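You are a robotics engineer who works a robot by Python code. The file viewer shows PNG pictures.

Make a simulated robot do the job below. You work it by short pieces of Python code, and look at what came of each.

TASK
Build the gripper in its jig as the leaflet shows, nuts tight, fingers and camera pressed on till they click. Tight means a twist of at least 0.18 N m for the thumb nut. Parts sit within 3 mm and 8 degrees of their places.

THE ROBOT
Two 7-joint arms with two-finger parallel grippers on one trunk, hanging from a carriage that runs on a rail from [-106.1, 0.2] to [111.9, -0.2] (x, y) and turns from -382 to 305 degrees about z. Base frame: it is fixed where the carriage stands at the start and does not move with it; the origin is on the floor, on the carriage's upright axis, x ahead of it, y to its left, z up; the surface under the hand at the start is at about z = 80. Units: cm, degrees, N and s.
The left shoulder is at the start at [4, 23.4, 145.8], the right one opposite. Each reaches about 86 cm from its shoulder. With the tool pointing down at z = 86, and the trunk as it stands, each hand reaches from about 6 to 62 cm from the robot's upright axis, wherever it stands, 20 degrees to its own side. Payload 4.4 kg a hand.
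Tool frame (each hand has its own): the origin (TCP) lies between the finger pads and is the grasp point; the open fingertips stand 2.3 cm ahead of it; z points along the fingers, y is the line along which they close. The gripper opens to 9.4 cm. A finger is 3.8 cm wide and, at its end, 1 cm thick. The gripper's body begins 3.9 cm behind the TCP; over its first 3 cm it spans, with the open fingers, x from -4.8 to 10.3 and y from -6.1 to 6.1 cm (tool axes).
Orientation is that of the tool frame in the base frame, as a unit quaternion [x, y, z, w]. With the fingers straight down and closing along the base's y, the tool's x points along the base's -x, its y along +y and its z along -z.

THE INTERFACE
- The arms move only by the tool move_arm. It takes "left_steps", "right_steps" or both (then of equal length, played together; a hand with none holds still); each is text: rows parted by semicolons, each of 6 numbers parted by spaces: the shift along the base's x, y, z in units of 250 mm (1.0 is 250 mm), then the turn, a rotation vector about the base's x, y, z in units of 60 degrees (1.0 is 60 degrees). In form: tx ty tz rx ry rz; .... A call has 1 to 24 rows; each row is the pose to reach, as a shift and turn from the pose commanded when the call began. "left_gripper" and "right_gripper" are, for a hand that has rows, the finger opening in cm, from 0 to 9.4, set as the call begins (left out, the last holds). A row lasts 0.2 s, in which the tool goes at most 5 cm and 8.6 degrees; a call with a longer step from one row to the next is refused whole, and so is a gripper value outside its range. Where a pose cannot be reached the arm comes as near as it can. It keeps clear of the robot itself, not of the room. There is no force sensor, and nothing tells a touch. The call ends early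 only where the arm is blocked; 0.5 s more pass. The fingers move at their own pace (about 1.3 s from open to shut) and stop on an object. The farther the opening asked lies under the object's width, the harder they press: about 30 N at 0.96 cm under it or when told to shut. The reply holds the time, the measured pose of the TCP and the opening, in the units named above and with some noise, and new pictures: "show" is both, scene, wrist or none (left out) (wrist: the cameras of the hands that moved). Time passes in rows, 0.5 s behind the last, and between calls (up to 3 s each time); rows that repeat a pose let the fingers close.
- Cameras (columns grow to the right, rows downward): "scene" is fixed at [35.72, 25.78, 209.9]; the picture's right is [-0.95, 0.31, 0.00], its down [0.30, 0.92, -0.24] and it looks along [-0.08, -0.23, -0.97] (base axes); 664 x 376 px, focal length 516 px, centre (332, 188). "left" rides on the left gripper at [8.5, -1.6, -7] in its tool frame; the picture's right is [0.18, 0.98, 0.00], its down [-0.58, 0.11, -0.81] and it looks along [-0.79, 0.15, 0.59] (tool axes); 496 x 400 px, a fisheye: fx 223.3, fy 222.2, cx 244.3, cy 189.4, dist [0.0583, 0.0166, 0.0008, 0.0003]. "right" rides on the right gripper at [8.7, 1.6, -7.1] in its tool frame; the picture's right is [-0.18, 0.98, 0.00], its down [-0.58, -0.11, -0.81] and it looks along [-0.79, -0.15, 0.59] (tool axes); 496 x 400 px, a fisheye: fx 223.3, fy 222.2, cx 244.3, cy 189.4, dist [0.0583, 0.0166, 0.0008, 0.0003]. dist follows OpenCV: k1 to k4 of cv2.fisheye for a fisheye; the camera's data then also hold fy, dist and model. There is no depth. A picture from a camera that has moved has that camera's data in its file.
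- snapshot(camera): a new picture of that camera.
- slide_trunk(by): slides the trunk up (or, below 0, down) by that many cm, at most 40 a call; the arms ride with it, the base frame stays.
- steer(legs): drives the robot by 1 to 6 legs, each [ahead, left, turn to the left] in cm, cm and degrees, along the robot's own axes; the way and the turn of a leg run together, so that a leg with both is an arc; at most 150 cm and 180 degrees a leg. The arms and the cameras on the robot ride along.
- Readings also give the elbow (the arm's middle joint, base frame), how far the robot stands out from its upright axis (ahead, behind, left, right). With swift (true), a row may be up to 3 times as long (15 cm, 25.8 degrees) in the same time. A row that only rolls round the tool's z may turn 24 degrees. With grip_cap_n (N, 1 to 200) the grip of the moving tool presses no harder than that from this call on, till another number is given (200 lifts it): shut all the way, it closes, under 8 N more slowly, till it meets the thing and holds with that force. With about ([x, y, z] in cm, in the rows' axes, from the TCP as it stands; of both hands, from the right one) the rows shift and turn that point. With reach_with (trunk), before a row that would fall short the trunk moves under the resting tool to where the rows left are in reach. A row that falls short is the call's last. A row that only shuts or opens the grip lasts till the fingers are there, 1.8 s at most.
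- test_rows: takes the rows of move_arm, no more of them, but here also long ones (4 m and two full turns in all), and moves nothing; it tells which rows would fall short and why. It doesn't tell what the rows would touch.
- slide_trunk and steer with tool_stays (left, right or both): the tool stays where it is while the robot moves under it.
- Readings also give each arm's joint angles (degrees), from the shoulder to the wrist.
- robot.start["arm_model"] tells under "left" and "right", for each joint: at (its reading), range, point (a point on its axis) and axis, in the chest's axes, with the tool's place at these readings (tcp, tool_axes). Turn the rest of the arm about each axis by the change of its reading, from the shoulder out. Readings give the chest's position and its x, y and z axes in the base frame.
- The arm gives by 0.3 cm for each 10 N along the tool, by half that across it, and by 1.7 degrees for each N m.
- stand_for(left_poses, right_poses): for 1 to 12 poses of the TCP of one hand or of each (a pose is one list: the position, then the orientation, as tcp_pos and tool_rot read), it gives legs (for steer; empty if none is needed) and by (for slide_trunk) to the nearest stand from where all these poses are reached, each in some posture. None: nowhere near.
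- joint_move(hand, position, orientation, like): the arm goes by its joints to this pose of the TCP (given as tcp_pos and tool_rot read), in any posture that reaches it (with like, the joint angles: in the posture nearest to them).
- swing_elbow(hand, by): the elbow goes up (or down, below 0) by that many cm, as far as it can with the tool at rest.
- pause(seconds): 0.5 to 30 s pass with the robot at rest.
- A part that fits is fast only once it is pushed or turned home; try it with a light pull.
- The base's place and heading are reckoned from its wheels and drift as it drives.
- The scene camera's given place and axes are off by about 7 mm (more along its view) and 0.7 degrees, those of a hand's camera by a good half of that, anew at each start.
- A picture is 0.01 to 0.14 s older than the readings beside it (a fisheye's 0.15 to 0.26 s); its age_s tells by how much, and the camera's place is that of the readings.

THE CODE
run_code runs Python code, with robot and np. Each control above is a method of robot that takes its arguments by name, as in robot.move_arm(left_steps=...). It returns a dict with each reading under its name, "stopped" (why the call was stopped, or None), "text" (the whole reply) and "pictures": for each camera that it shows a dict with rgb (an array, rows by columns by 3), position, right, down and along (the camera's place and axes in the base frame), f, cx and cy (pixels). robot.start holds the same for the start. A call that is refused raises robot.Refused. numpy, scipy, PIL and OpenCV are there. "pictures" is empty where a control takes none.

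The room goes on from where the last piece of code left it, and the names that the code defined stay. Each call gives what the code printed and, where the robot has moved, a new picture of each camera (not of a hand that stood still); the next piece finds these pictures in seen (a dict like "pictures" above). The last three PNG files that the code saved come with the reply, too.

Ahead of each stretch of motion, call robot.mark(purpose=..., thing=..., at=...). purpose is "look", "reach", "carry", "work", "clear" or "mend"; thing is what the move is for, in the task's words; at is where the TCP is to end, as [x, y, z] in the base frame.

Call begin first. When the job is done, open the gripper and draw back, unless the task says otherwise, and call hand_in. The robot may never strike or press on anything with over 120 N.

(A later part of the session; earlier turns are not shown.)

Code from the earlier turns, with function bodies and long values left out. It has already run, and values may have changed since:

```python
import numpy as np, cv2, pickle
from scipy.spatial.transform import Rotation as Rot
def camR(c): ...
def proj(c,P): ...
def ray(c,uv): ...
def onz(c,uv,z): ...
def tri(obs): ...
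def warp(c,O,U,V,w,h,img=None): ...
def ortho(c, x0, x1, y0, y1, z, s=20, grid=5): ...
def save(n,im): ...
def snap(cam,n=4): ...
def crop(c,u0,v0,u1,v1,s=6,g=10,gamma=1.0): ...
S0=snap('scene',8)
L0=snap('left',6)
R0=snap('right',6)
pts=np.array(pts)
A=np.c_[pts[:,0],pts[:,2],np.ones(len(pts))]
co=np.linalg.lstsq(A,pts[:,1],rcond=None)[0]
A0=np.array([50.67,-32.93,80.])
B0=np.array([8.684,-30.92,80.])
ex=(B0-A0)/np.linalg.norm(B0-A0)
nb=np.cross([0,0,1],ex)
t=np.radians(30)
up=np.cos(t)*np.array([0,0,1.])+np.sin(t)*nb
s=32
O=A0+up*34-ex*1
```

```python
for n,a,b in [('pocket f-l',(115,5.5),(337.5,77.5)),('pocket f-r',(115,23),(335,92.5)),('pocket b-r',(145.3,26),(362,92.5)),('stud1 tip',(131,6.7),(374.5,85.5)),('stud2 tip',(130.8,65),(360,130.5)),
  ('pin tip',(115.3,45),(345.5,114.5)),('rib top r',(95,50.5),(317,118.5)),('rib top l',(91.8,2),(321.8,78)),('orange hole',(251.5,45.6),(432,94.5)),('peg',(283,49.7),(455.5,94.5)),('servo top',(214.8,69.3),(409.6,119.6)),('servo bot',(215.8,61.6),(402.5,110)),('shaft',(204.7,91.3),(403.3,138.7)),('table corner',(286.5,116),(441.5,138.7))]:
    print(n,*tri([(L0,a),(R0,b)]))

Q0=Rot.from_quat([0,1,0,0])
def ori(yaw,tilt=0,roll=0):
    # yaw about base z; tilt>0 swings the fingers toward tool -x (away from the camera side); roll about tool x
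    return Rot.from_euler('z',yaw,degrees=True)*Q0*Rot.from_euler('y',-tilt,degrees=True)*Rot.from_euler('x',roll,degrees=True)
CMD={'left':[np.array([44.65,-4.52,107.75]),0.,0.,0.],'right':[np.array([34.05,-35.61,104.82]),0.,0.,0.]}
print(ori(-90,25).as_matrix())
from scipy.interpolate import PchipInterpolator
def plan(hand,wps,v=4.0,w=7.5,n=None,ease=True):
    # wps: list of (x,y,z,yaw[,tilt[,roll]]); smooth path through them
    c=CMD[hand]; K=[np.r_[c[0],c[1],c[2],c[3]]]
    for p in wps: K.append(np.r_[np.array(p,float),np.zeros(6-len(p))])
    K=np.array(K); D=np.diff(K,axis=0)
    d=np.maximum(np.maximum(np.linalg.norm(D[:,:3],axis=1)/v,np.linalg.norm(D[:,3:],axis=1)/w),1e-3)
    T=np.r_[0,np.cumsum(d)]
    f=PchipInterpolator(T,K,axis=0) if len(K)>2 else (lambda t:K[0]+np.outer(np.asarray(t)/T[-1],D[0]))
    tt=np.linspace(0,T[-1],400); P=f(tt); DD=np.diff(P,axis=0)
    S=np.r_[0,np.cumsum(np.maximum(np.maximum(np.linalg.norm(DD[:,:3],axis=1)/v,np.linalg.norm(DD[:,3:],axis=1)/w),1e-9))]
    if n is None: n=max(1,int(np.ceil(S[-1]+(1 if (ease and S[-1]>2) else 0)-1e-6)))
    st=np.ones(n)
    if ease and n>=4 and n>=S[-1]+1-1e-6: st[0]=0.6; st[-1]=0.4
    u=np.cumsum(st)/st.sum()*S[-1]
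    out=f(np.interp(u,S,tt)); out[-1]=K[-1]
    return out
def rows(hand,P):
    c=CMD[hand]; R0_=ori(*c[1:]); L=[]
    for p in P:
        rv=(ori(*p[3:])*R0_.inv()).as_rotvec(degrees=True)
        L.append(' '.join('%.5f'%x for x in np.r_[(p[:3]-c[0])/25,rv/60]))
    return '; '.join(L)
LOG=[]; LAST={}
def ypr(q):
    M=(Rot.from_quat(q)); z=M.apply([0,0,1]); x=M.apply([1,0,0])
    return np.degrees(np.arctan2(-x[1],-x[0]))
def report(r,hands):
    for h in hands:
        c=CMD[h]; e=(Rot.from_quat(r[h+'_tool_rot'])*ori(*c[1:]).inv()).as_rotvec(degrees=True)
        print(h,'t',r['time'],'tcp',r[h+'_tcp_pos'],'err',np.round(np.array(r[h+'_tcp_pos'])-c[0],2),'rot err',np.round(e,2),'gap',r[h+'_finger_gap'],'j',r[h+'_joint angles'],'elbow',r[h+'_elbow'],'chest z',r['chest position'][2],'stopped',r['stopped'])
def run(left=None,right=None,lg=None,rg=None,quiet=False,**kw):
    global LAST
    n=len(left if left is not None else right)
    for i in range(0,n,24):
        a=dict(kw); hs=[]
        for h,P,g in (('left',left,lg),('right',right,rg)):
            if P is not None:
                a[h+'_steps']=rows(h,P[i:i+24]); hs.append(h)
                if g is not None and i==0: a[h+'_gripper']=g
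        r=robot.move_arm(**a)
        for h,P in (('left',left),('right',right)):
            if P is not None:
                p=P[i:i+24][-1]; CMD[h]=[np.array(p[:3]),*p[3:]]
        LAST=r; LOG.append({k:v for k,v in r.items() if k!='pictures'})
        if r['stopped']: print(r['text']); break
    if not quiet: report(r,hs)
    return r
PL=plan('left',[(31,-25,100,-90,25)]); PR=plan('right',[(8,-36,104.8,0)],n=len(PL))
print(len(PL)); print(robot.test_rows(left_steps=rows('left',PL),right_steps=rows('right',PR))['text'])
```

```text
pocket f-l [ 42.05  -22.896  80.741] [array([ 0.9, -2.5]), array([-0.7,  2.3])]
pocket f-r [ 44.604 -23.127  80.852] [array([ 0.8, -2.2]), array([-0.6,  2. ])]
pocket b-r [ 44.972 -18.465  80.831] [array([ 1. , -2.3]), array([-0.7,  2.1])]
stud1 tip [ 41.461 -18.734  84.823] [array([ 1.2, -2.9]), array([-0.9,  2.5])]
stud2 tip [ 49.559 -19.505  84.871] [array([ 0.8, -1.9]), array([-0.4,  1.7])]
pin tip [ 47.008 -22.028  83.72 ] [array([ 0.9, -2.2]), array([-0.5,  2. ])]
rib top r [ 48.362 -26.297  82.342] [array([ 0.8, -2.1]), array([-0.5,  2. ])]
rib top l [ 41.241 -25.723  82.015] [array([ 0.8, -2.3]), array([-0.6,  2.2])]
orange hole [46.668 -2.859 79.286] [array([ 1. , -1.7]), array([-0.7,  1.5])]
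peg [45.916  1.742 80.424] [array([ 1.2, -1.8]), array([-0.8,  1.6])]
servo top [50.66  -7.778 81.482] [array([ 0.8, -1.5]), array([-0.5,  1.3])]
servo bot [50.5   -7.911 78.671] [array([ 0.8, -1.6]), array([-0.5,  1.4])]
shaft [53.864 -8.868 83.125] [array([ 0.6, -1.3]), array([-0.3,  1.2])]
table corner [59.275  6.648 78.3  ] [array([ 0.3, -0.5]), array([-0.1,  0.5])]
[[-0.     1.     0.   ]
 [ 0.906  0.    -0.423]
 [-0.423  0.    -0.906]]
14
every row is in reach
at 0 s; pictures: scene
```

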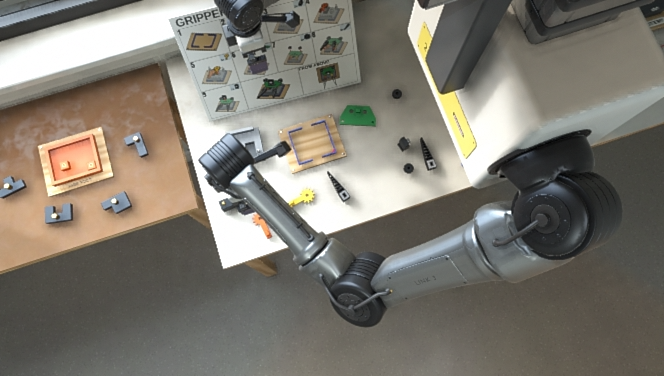

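```python
robot.mark(purpose='look',thing='leaflet and jig',at=[31,-30,103])
PL=plan('left',[(35,-16,101,-62,0)]); PR=plan('right',[(17,-35.6,104.8,0)],n=len(PL))
r=run(left=PL,right=PR)
V={}   # stored views
def look(name,hand='left',n=5):
    c=snap(hand,n); c['cmd']=[np.array(CMD[hand][0]),*CMD[hand][1:]]; c['hand']=hand
    c['tcp']=np.array(LAST[hand+'_tcp_pos']); c['rot']=Rot.from_quat(LAST[hand+'_tool_rot']); c['gap']=LAST[hand+'_finger_gap']
    V[name]=c; return c
L0.update(tcp=np.array(robot.start['left_tcp_pos']),rot=Rot.from_quat(robot.start['left_tool_rot']),hand='left'); V['L0']=L0
L1=look('L1'); R1=look('R1','right')
for i in range(3):
    p=robot.snapshot(camera='left')['pictures']['left']; print(p['position'],p['along'],p['age_s'])
s=32; O=A0+up*34-ex*1
save('a.png',warp(R1,O+ex*12,ex/s,-up/s,32*s,35*s))
save('b.png',crop(L1,0,0,496,230,s=3,g=20))
```

```text
left t 2.4 tcp [35.03, -15.91, 100.91] err [ 0.03  0.09 -0.09] rot err [ 0.    0.   -0.01] gap 9.39 j [40.6, -6.6, -81.8, 79.9, 39.2, -92.6, 19.5] elbow [28.38, 16.23, 118.21] chest z 145.91 stopped None
right t 2.4 tcp [17.1, -35.49, 104.75] err [ 0.1   0.11 -0.05] rot err [0.   0.   0.11] gap 9.4 j [-42.7, 38.1, 8.1, 139.2, 33.0, -92.3, 23.3] elbow [-13.57, -46.99, 122.23] chest z 145.91 stopped None
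[ 29.78  -9.24 108.05] [ 0.503 -0.631 -0.591] 0.228
[ 29.78  -9.24 108.05] [ 0.503 -0.631 -0.591] 0.228
[ 29.78  -9.24 108.05] [ 0.503 -0.631 -0.591] 0.228
at 2 s; pictures: scene, right, left, a.png, b.png
```

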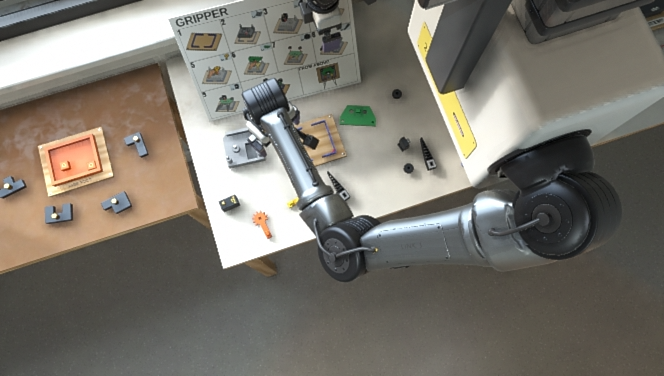

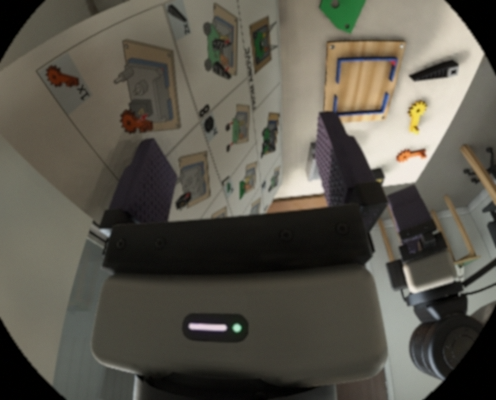

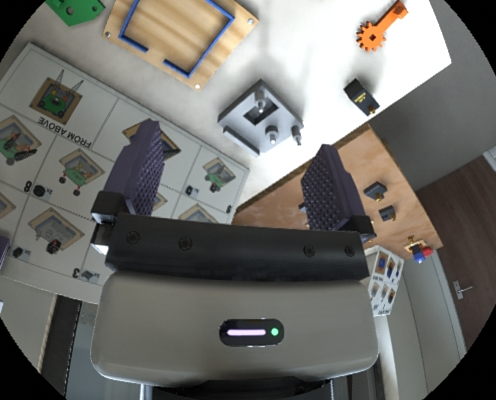

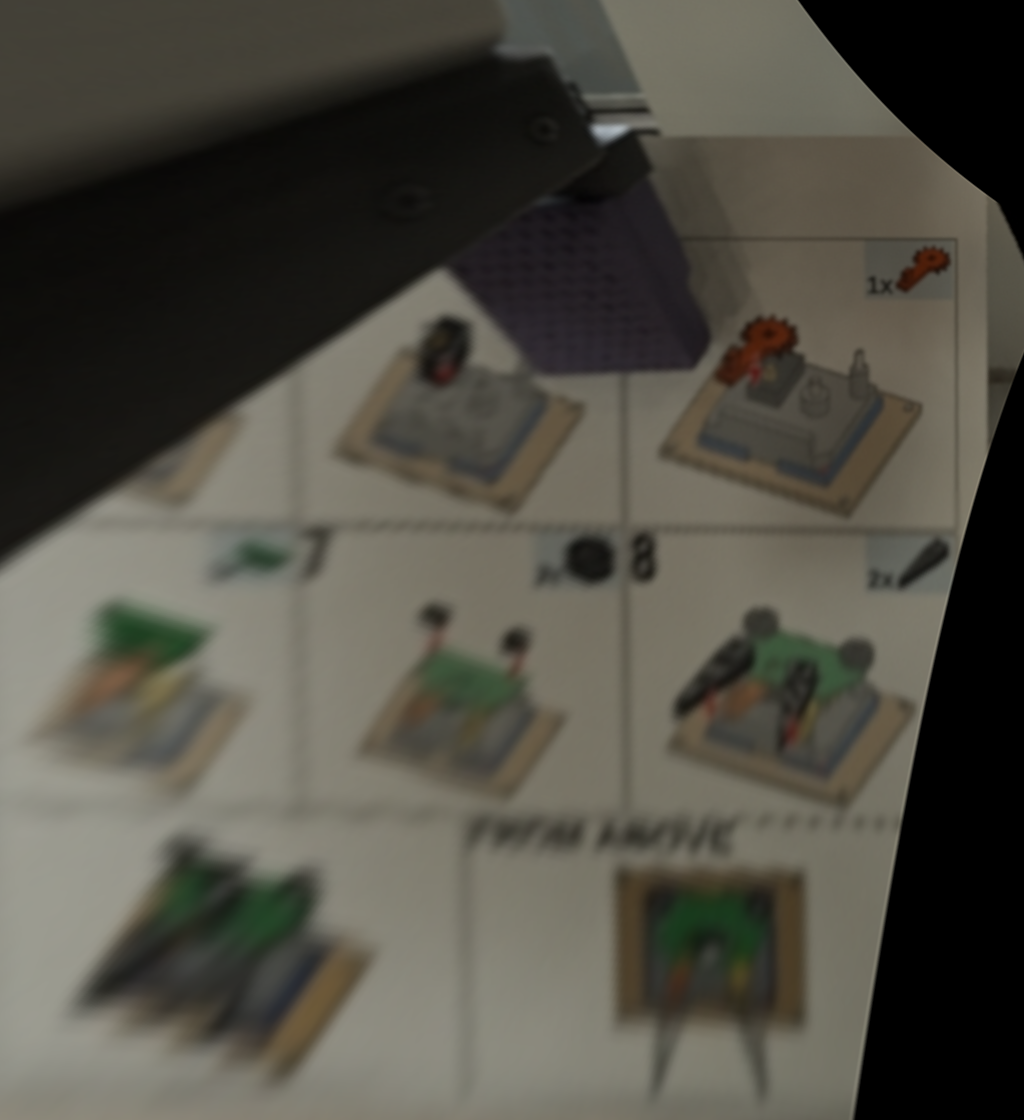

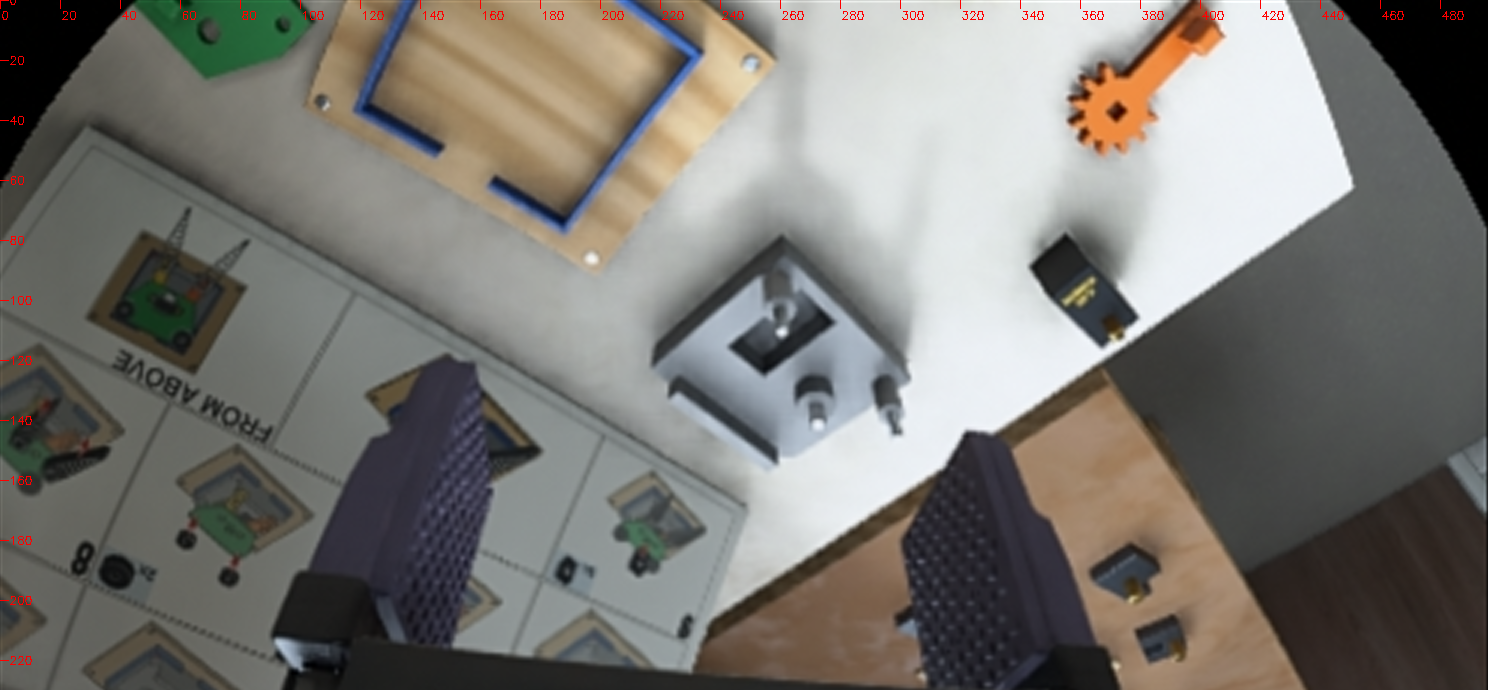

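```python
S1=snap('scene',8)
s=32; O=A0+up*34-ex*1
im=warp(L1,O,ex/s,-up/s,44*s,36*s); save('a.png',255*(im/170.)**0.9)
save('b.png',warp(S1,O,ex/s,-up/s,44*s,35*s))
save('c.png',ortho(L1,15,60,-32,5,79.5,s=30))
```

```text
at 2 s; pictures: a.png, b.png, c.png
```

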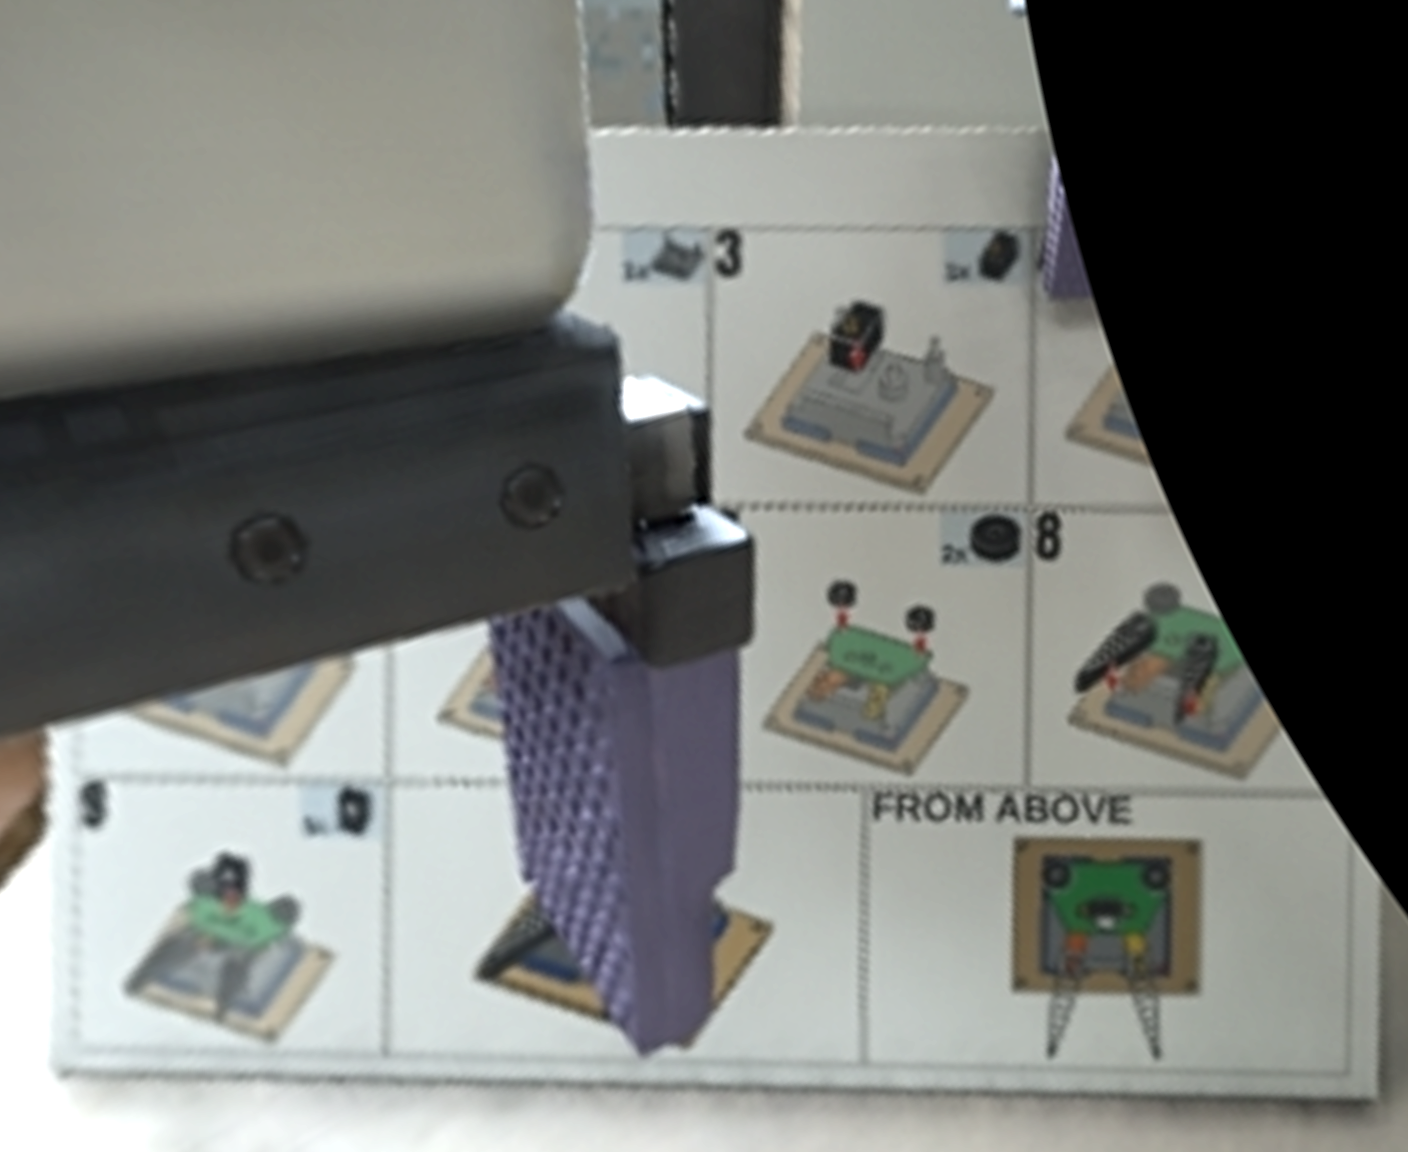

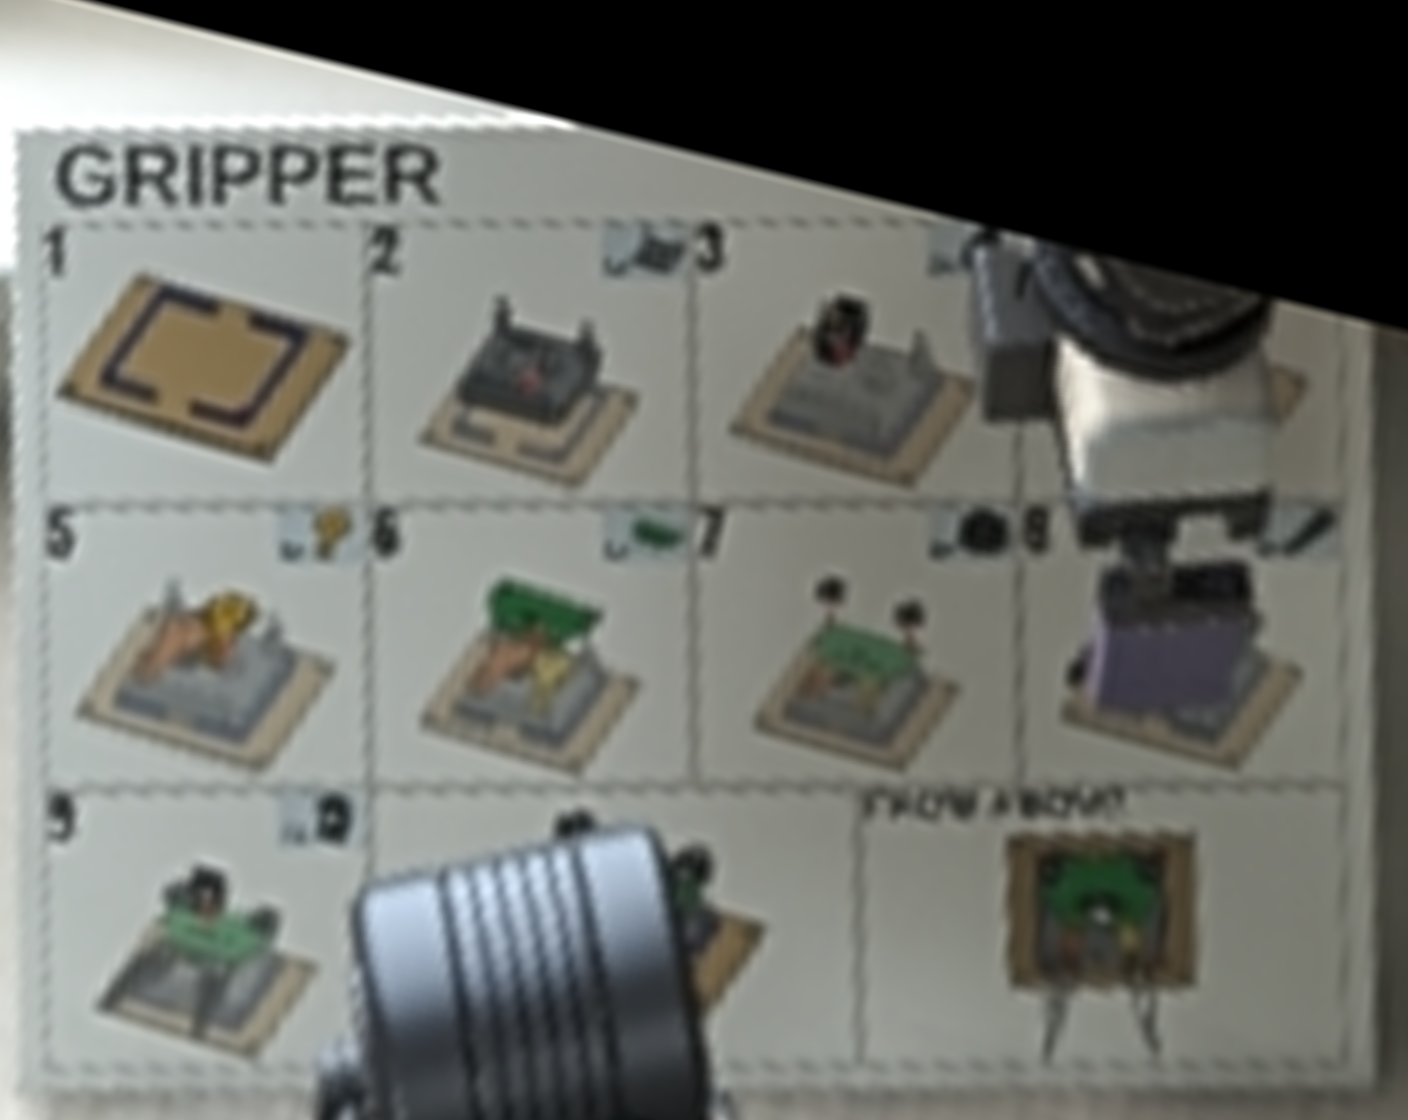

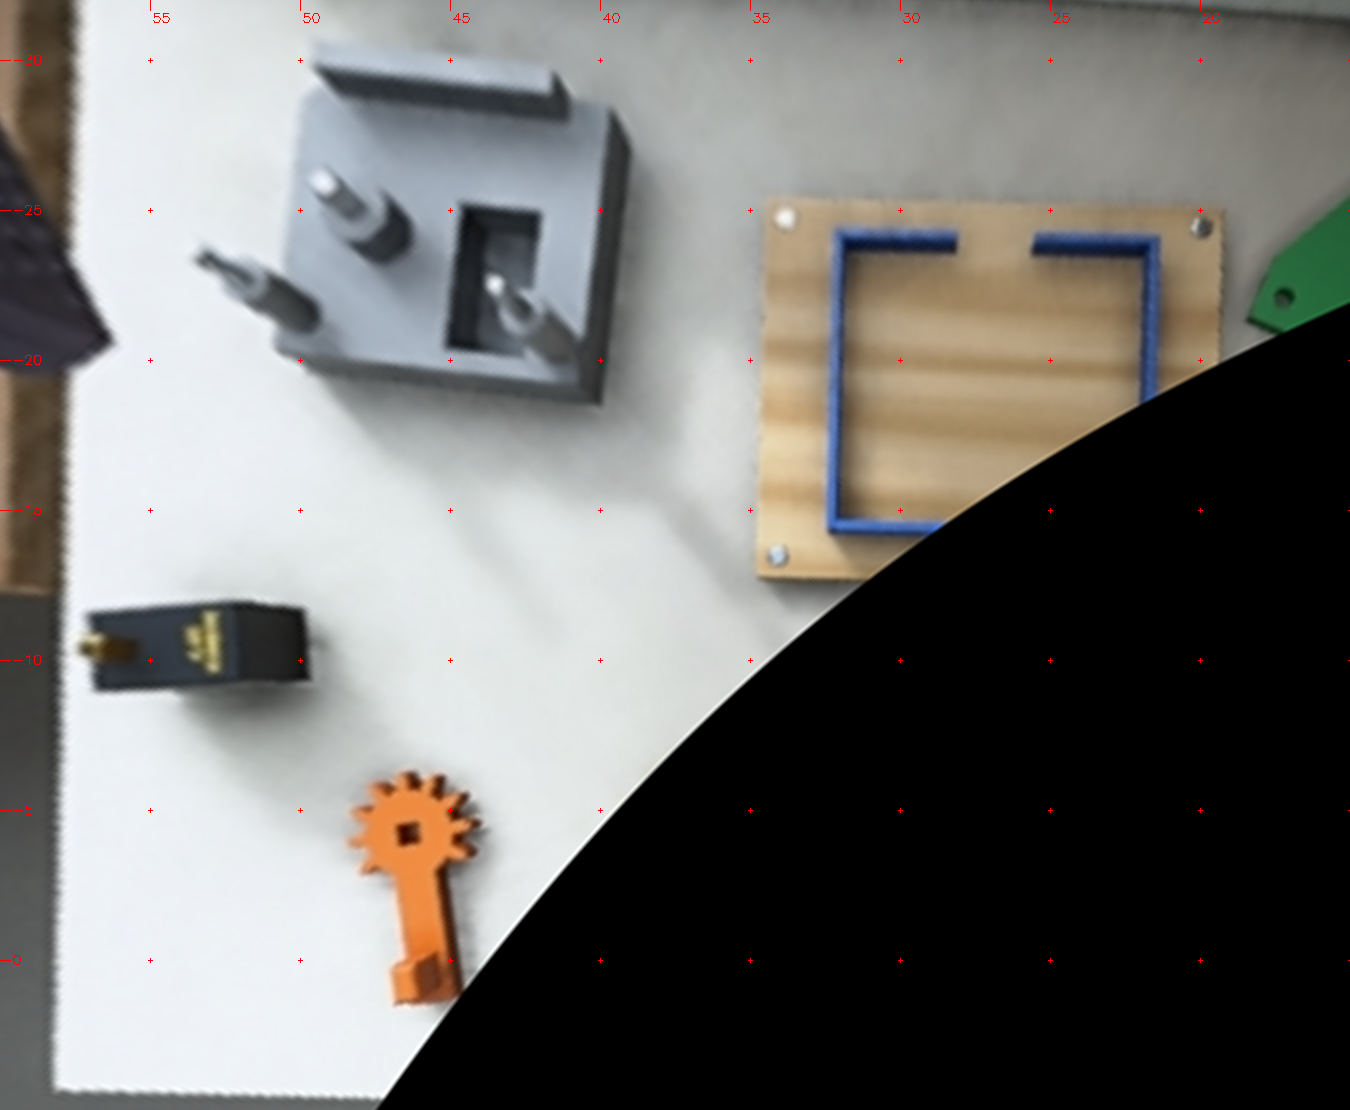

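```python
robot.mark(purpose='reach',thing='base',at=[44.8,-22,83.5])
r=run(left=plan('left',[(42.5,-21.5,95,-125,0)]))
L2=look('L2')
save('a.png',crop(L2,0,0,496,230,s=3,g=20))
```

```text
left t 4.7 tcp [41.88, -20.84, 95.47] err [-0.62  0.66  0.47] rot err [-0.2  -0.11  4.84] gap 9.39 j [47.8, -21.5, -89.5, 42.1, 50.5, -72.7, -50.5] elbow [29.11, 7.16, 123.01] chest z 145.91 stopped None
at 5 s; pictures: scene, left, a.png
```

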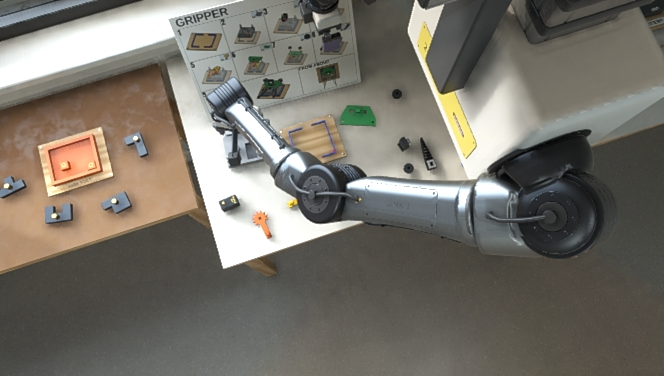

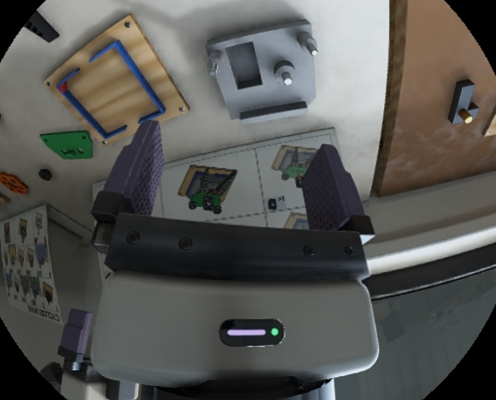

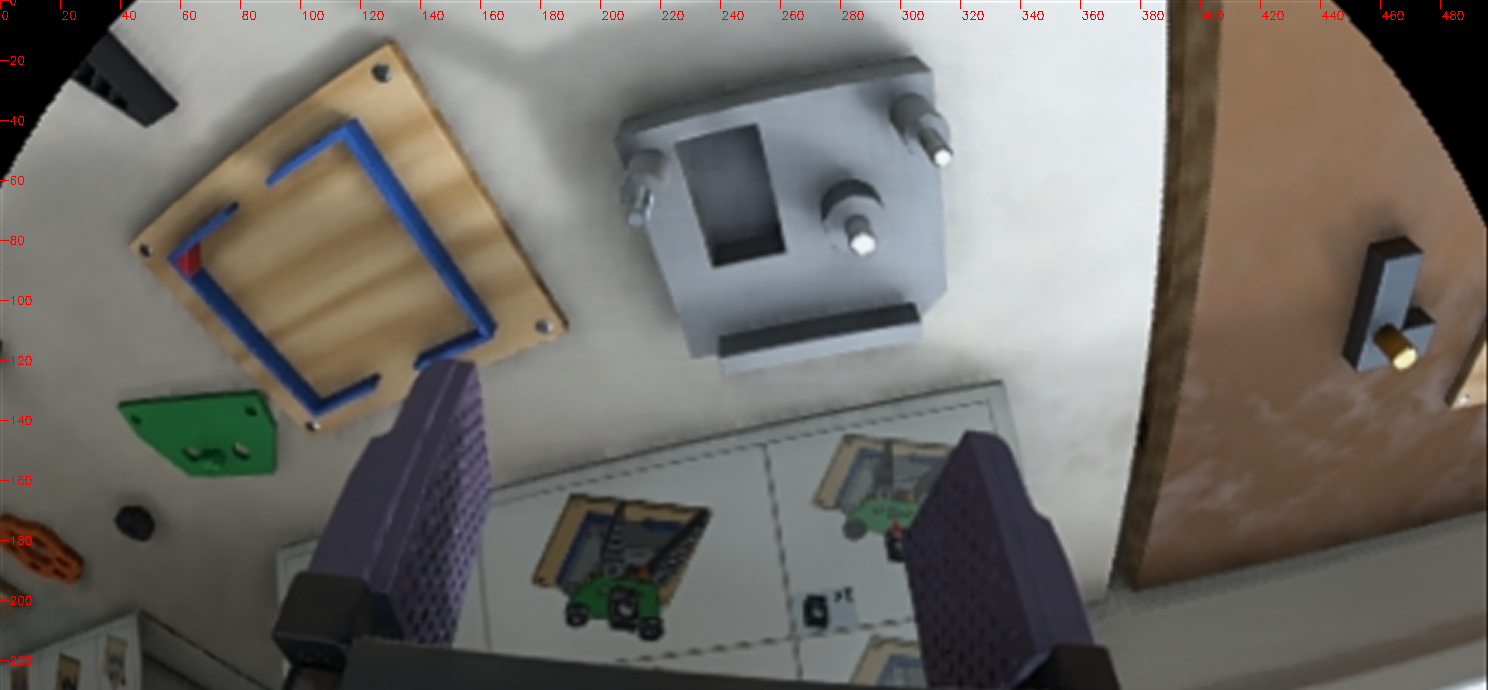

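```python
print(LAST['text'])
def pose(x,y,z,yaw,tilt=0): return [x,y,z,*[float(a) for a in ori(yaw,tilt).as_quat()]]
setA=[pose(44.8,-22,83,-185),pose(27,-18,84,0),pose(52,-9,83,-178),pose(29,-19,85,-90),pose(46,0,82,97),pose(29,-14,85,85),pose(36,-5,82,10),pose(25,-14,85,98)]
print(robot.stand_for(left_poses=setA))
setB=[pose(13,-22,82,0),pose(1,-24.5,82,0),pose(5,-4,82,0),pose(-1,-3,82,-90),pose(4,-10,82,0),pose(27,-18,90,0)]
print(robot.stand_for(left_poses=setB))
print(robot.stand_for(left_poses=setA[:6]+setB))
```

```text
time: 4.7
left_tcp_pos: [41.88, -20.84, 95.47]
left_tool_rot: [0.867, 0.499, 0.0, 0.002]
left_finger_gap: 9.39
left_joint angles: [47.8, -21.5, -89.5, 42.1, 50.5, -72.7, -50.5]
left_elbow: [29.11, 7.16, 123.01]
left hand out of reach, approached as far as the arm can: row 9 (row 9: the arm would meet the robot's body; short by 0.4 cm and 2.0 degrees)
right_tcp_pos: [17.14, -35.47, 104.74]
right_tool_rot: [-0.001, 1.0, 0.0, 0.0]
right_finger_gap: 9.4
right_joint angles: [-42.6, 38.1, 8.0, 139.1, 33.0, -92.3, 23.3]
right_elbow: [-13.35, -46.72, 122.55]
left joints allow a turn about the tool's z of: [120.0, 0.0]
trunk travel left (down, up): [-67.5, 9.5]
robot x, y, heading: [-0.05, -0.09, -0.1]
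stands out: [48.2, 21.0, 30.9, 55.0]
chest position: [-0.01, -0.05, 145.91]
chest axes: [[1.0, 0.0, 0.0], [0.0, 1.0, 0.0001], [0.0, -0.0001, 1.0]]
{'stopped': None, 'text': 'legs: [[7.68, -0.01, 0.0]]\nby: -40.0', 'legs': [[7.68, -0.01, 0.0]], 'by': -40.0, 'pictures': {}}
{'stopped': None, 'text': 'legs: [[-7.32, 0.01, 0.0], [0.0, 0.0, -30.0]]\nby: -10.0', 'legs': [[-7.32, 0.01, 0.0], [0.0, 0.0, -30.0]], 'by': -10.0, 'pictures': {}}
{'stopped': None, 'text': 'legs: [[0.0, 0.0, -60.0]]\nby: -10.0', 'legs': [[0.0, 0.0, -60.0]], 'by': -10.0, 'pictures': {}}
at 5 s; pictures: scene
```

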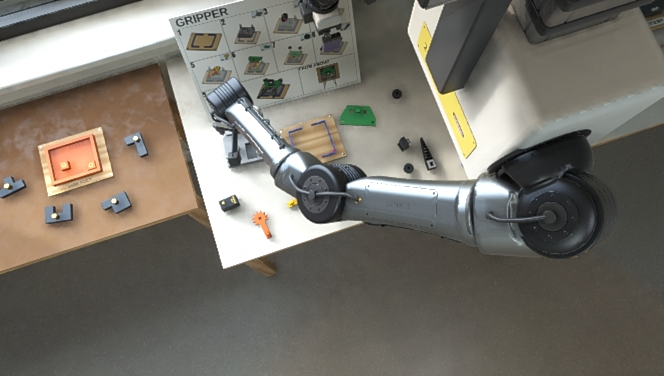

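```python
save('a.png',crop(L2,0,160,110,340,s=6,gamma=0.6))
print(onz(L2,np.array([(47,204.5),(0,221),(45,174),(15,183)]),79.3))
s=40; O=A0+up*19-ex*1
save('b.png',255*(warp(L2,O,ex/s,-up/s,30*s,20*s)/140.)**0.8)
save('c.png',crop(L2,195,10,325,130,s=9))
```

```text
[[-14.28  -32.049  79.3  ]
 [-55.148 -31.261  79.3  ]
 [ -1.083 -24.411  79.3  ]
 [-14.424 -22.509  79.3  ]]
at 5 s; pictures: a.png, b.png, c.png
```

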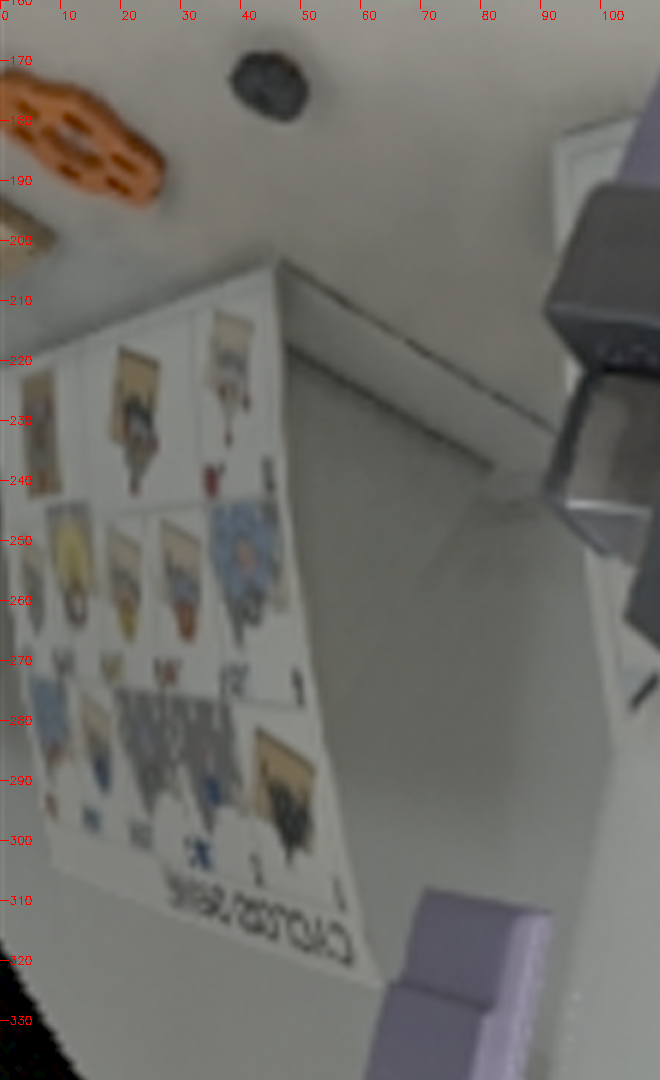

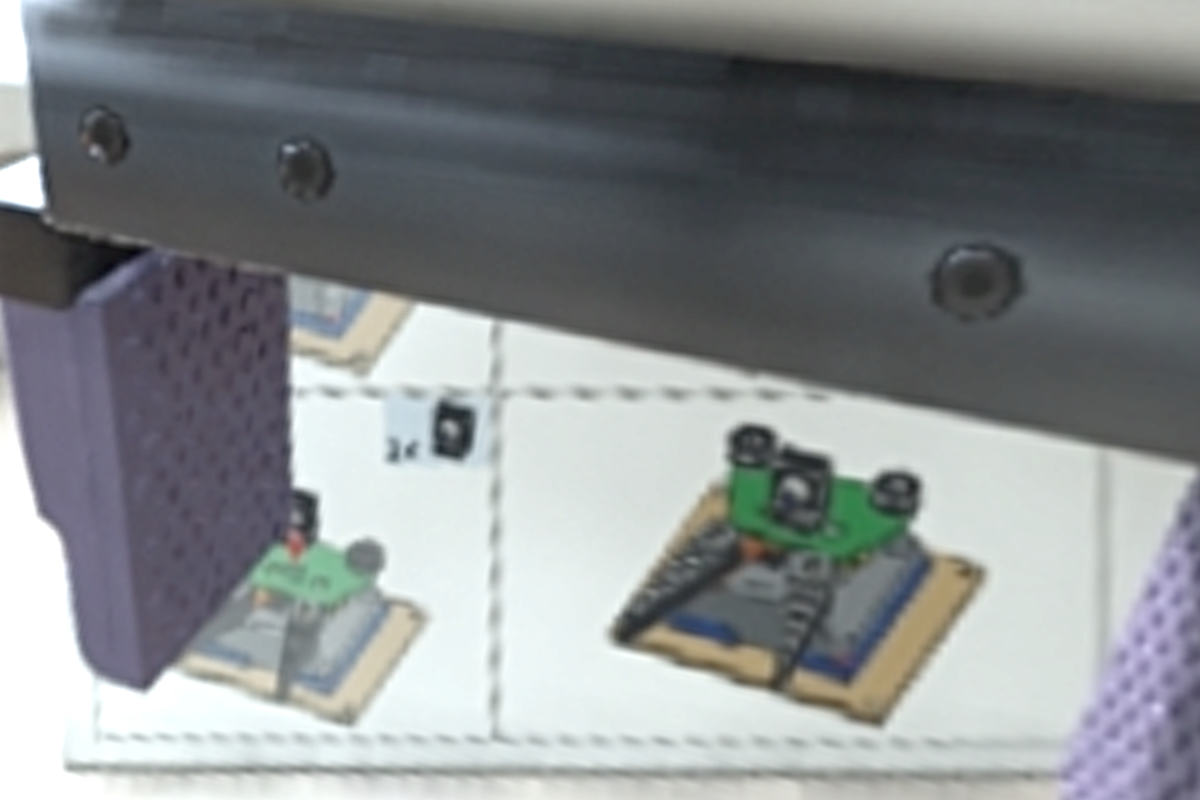

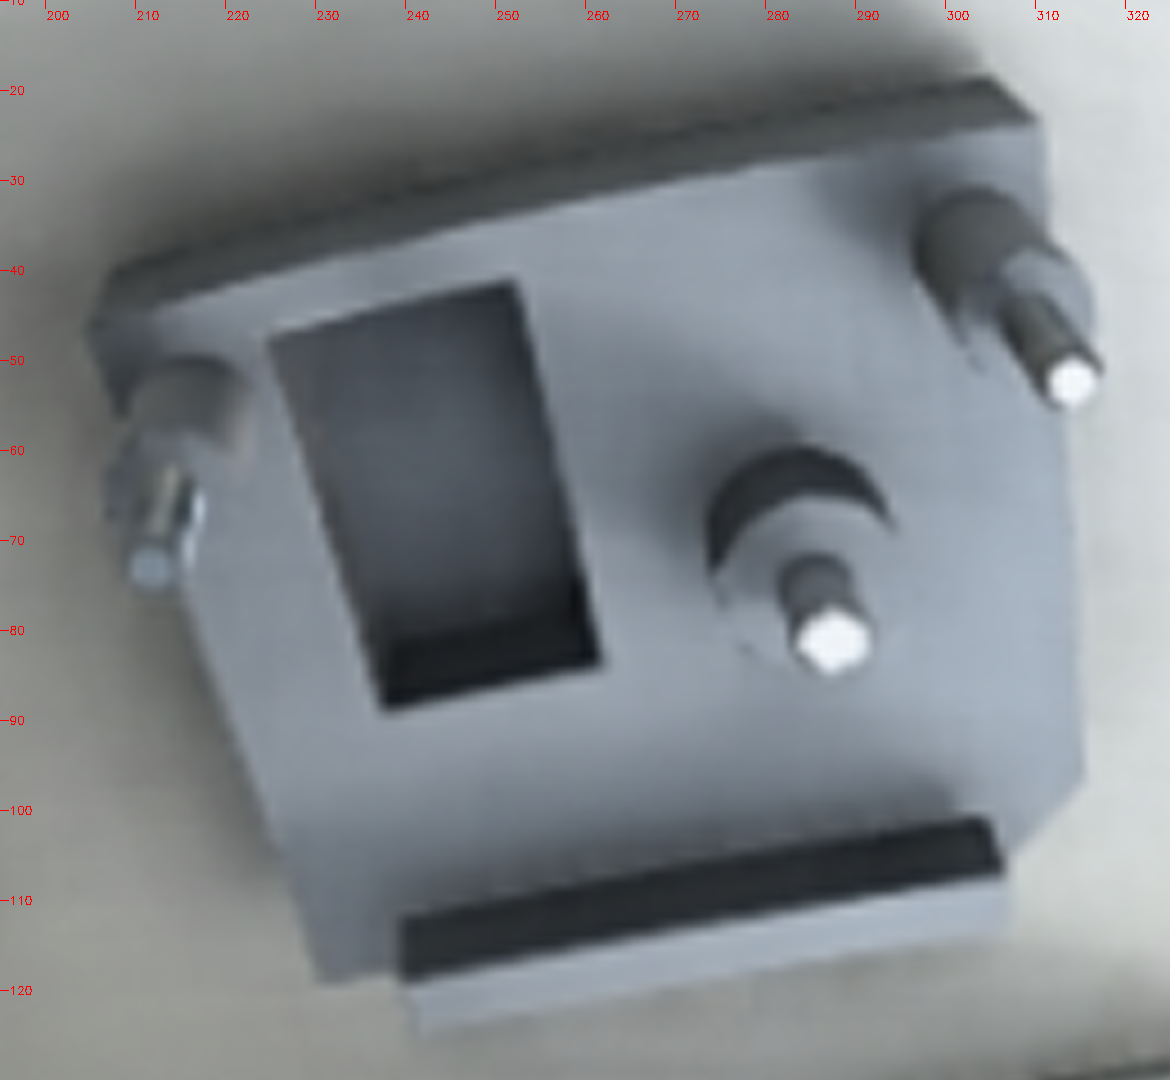

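```python
def sync(h,r=None):
    r=r or LAST
    CMD[h]=[np.array(r[h+'_tcp_pos'],float),ypr(r[h+'_tool_rot'])+360*np.round((CMD[h][1]-ypr(r[h+'_tool_rot']))/360),0.,0.]
robot.mark(purpose='reach',thing='base',at=[44.8,-22,83.5])
r=run(right=plan('right',[(17,-28.5,103.5,0)]))
r=robot.steer(legs=[[0,0,-60],[-2.5,-4.33,0]],tool_stays='left'); LAST=r; print(r['text'])
```

```text
right t 5.5 tcp [17.18, -28.78, 103.29] err [ 0.18 -0.28 -0.21] rot err [-0.11  0.    0.11] gap 9.4 j [-36.0, 31.8, -6.0, 140.7, 21.3, -97.8, 27.9] elbow [-12.3, -42.81, 118.11] chest z 145.9 stopped None
time: 15.8
left_tcp_pos: [41.92, -21.05, 95.61]
left_tool_rot: [0.866, 0.499, 0.0, -0.001]
left_finger_gap: 9.39
left_joint angles: [37.8, 52.0, -76.1, 97.5, 53.9, -67.1, -10.2]
left_elbow: [49.52, 7.22, 126.15]
right_tcp_pos: [-21.79, -28.89, 103.33]
right_tool_rot: [0.507, 0.862, 0.0, -0.001]
right_finger_gap: 9.4
right_joint angles: [-36.2, 31.8, -5.8, 140.8, 21.5, -97.6, 27.9]
right_elbow: [-48.69, -10.1, 118.13]
trunk travel left (down, up): [-67.5, 9.5]
robot x, y, heading: [-4.95, 0.34, -61.0]
stands out: [47.5, 20.0, 58.8, 50.5]
chest position: [-5.07, 0.08, 145.88]
chest axes: [[0.487, -0.8734, 0.0002], [0.8734, 0.487, -0.0001], [0.0, 0.0002, 1.0]]
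at 16 s; pictures: scene, right
```

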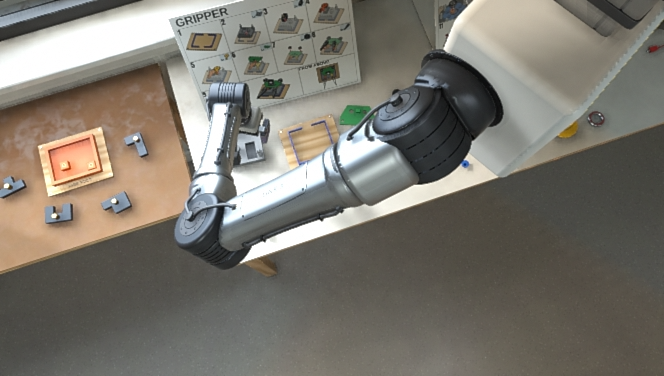

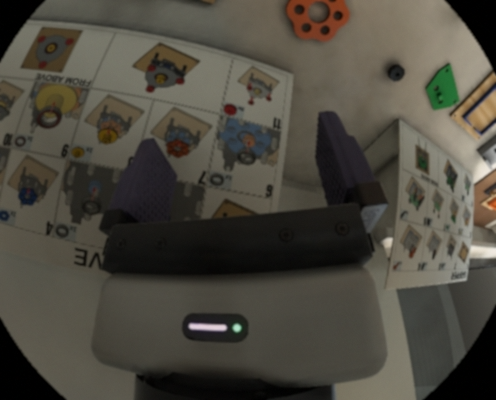

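```python
CMD['left']=[np.array([41.9,-21.0,95.55]),-120.1,0.,0.]; CMD['right'][1]=-61; sync('right')
L3=look('L3')
def test(wps,hand='left'):
    P=[np.r_[np.array(p,float),np.zeros(6-len(p))] for p in wps]
    return robot.test_rows(**{hand+'_steps':rows(hand,np.array(P))})['text']
print(test([(44.8,-22,91,-185),(44.8,-22,82.5,-185),(44.8,-22,88,-185),(36,-20,88,-90),(27,-18,88,0),(27,-18,83,0),(27,-18,92,0),(40,-12,92,-90),(52,-9,90,-178),(52,-9,82,-178)]))
print(test([(13,-22,90,-60),(13,-22,81.5,-60),(13,-22,90,-60),(1,-24.5,90,-90),(1,-24.5,81.5,-90),(1,-24.5,90,-90),(5,-4,90,-90),(5,-4,81.5,-90),(-1,-3,81.5,-90)]))
print(robot.stand_for(left_poses=setA[:4]+setB))
save('a.png',crop(L3,0,0,496,230,s=3,g=20))
```

```text
every row is in reach
every row is in reach
{'stopped': None, 'text': 'legs: []\nby: -10.0', 'legs': [], 'by': -10.0, 'pictures': {}}
at 16 s; pictures: scene, a.png
```

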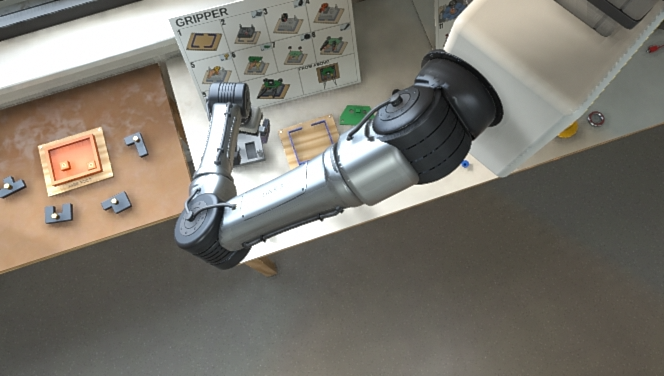

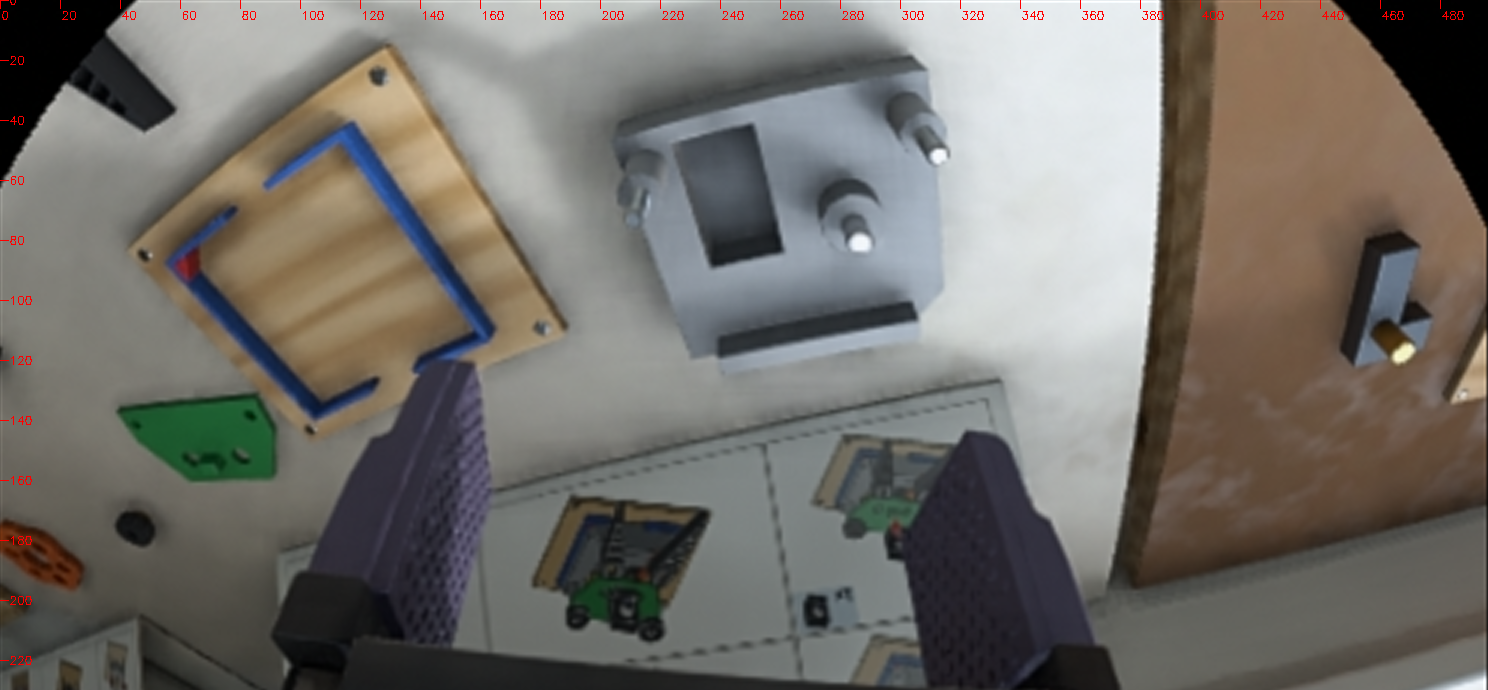

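```python
r=robot.slide_trunk(by=-7,tool_stays='left'); LAST=r; report(r,['left','right']); sync('right')
r=run(left=plan('left',[(43.8,-22,90.5,-185,0)]))
L4=look('L4')
save('a.png',crop(L4,0,0,496,230,s=3,g=20))
```

```text
left t 17.6 tcp [41.9, -21.02, 95.65] err [ 0.   -0.02  0.1 ] rot err [0.1  0.06 0.  ] gap 9.39 j [41.7, 56.8, -74.0, 107.4, 57.6, -74.1, -7.8] elbow [50.82, 8.41, 122.43] chest z 138.99 stopped None
right t 17.6 tcp [-21.72, -28.73, 96.39] err [ 0.07  0.16 -6.94] rot err [0.06 0.1  0.  ] gap 9.4 j [-36.2, 31.7, -5.8, 140.6, 21.4, -97.4, 27.7] elbow [-48.53, -9.98, 111.21] chest z 138.99 stopped None
left t 19.9 tcp [43.82, -22.32, 90.61] err [ 0.02 -0.32  0.11] rot err [-0.11  0.12 -0.04] gap 9.39 j [45.8, 53.4, -83.3, 96.5, 59.2, -64.9, -75.7] elbow [50.87, 5.86, 122.0] chest z 138.99 stopped None
at 20 s; pictures: scene, right, left, a.png
```

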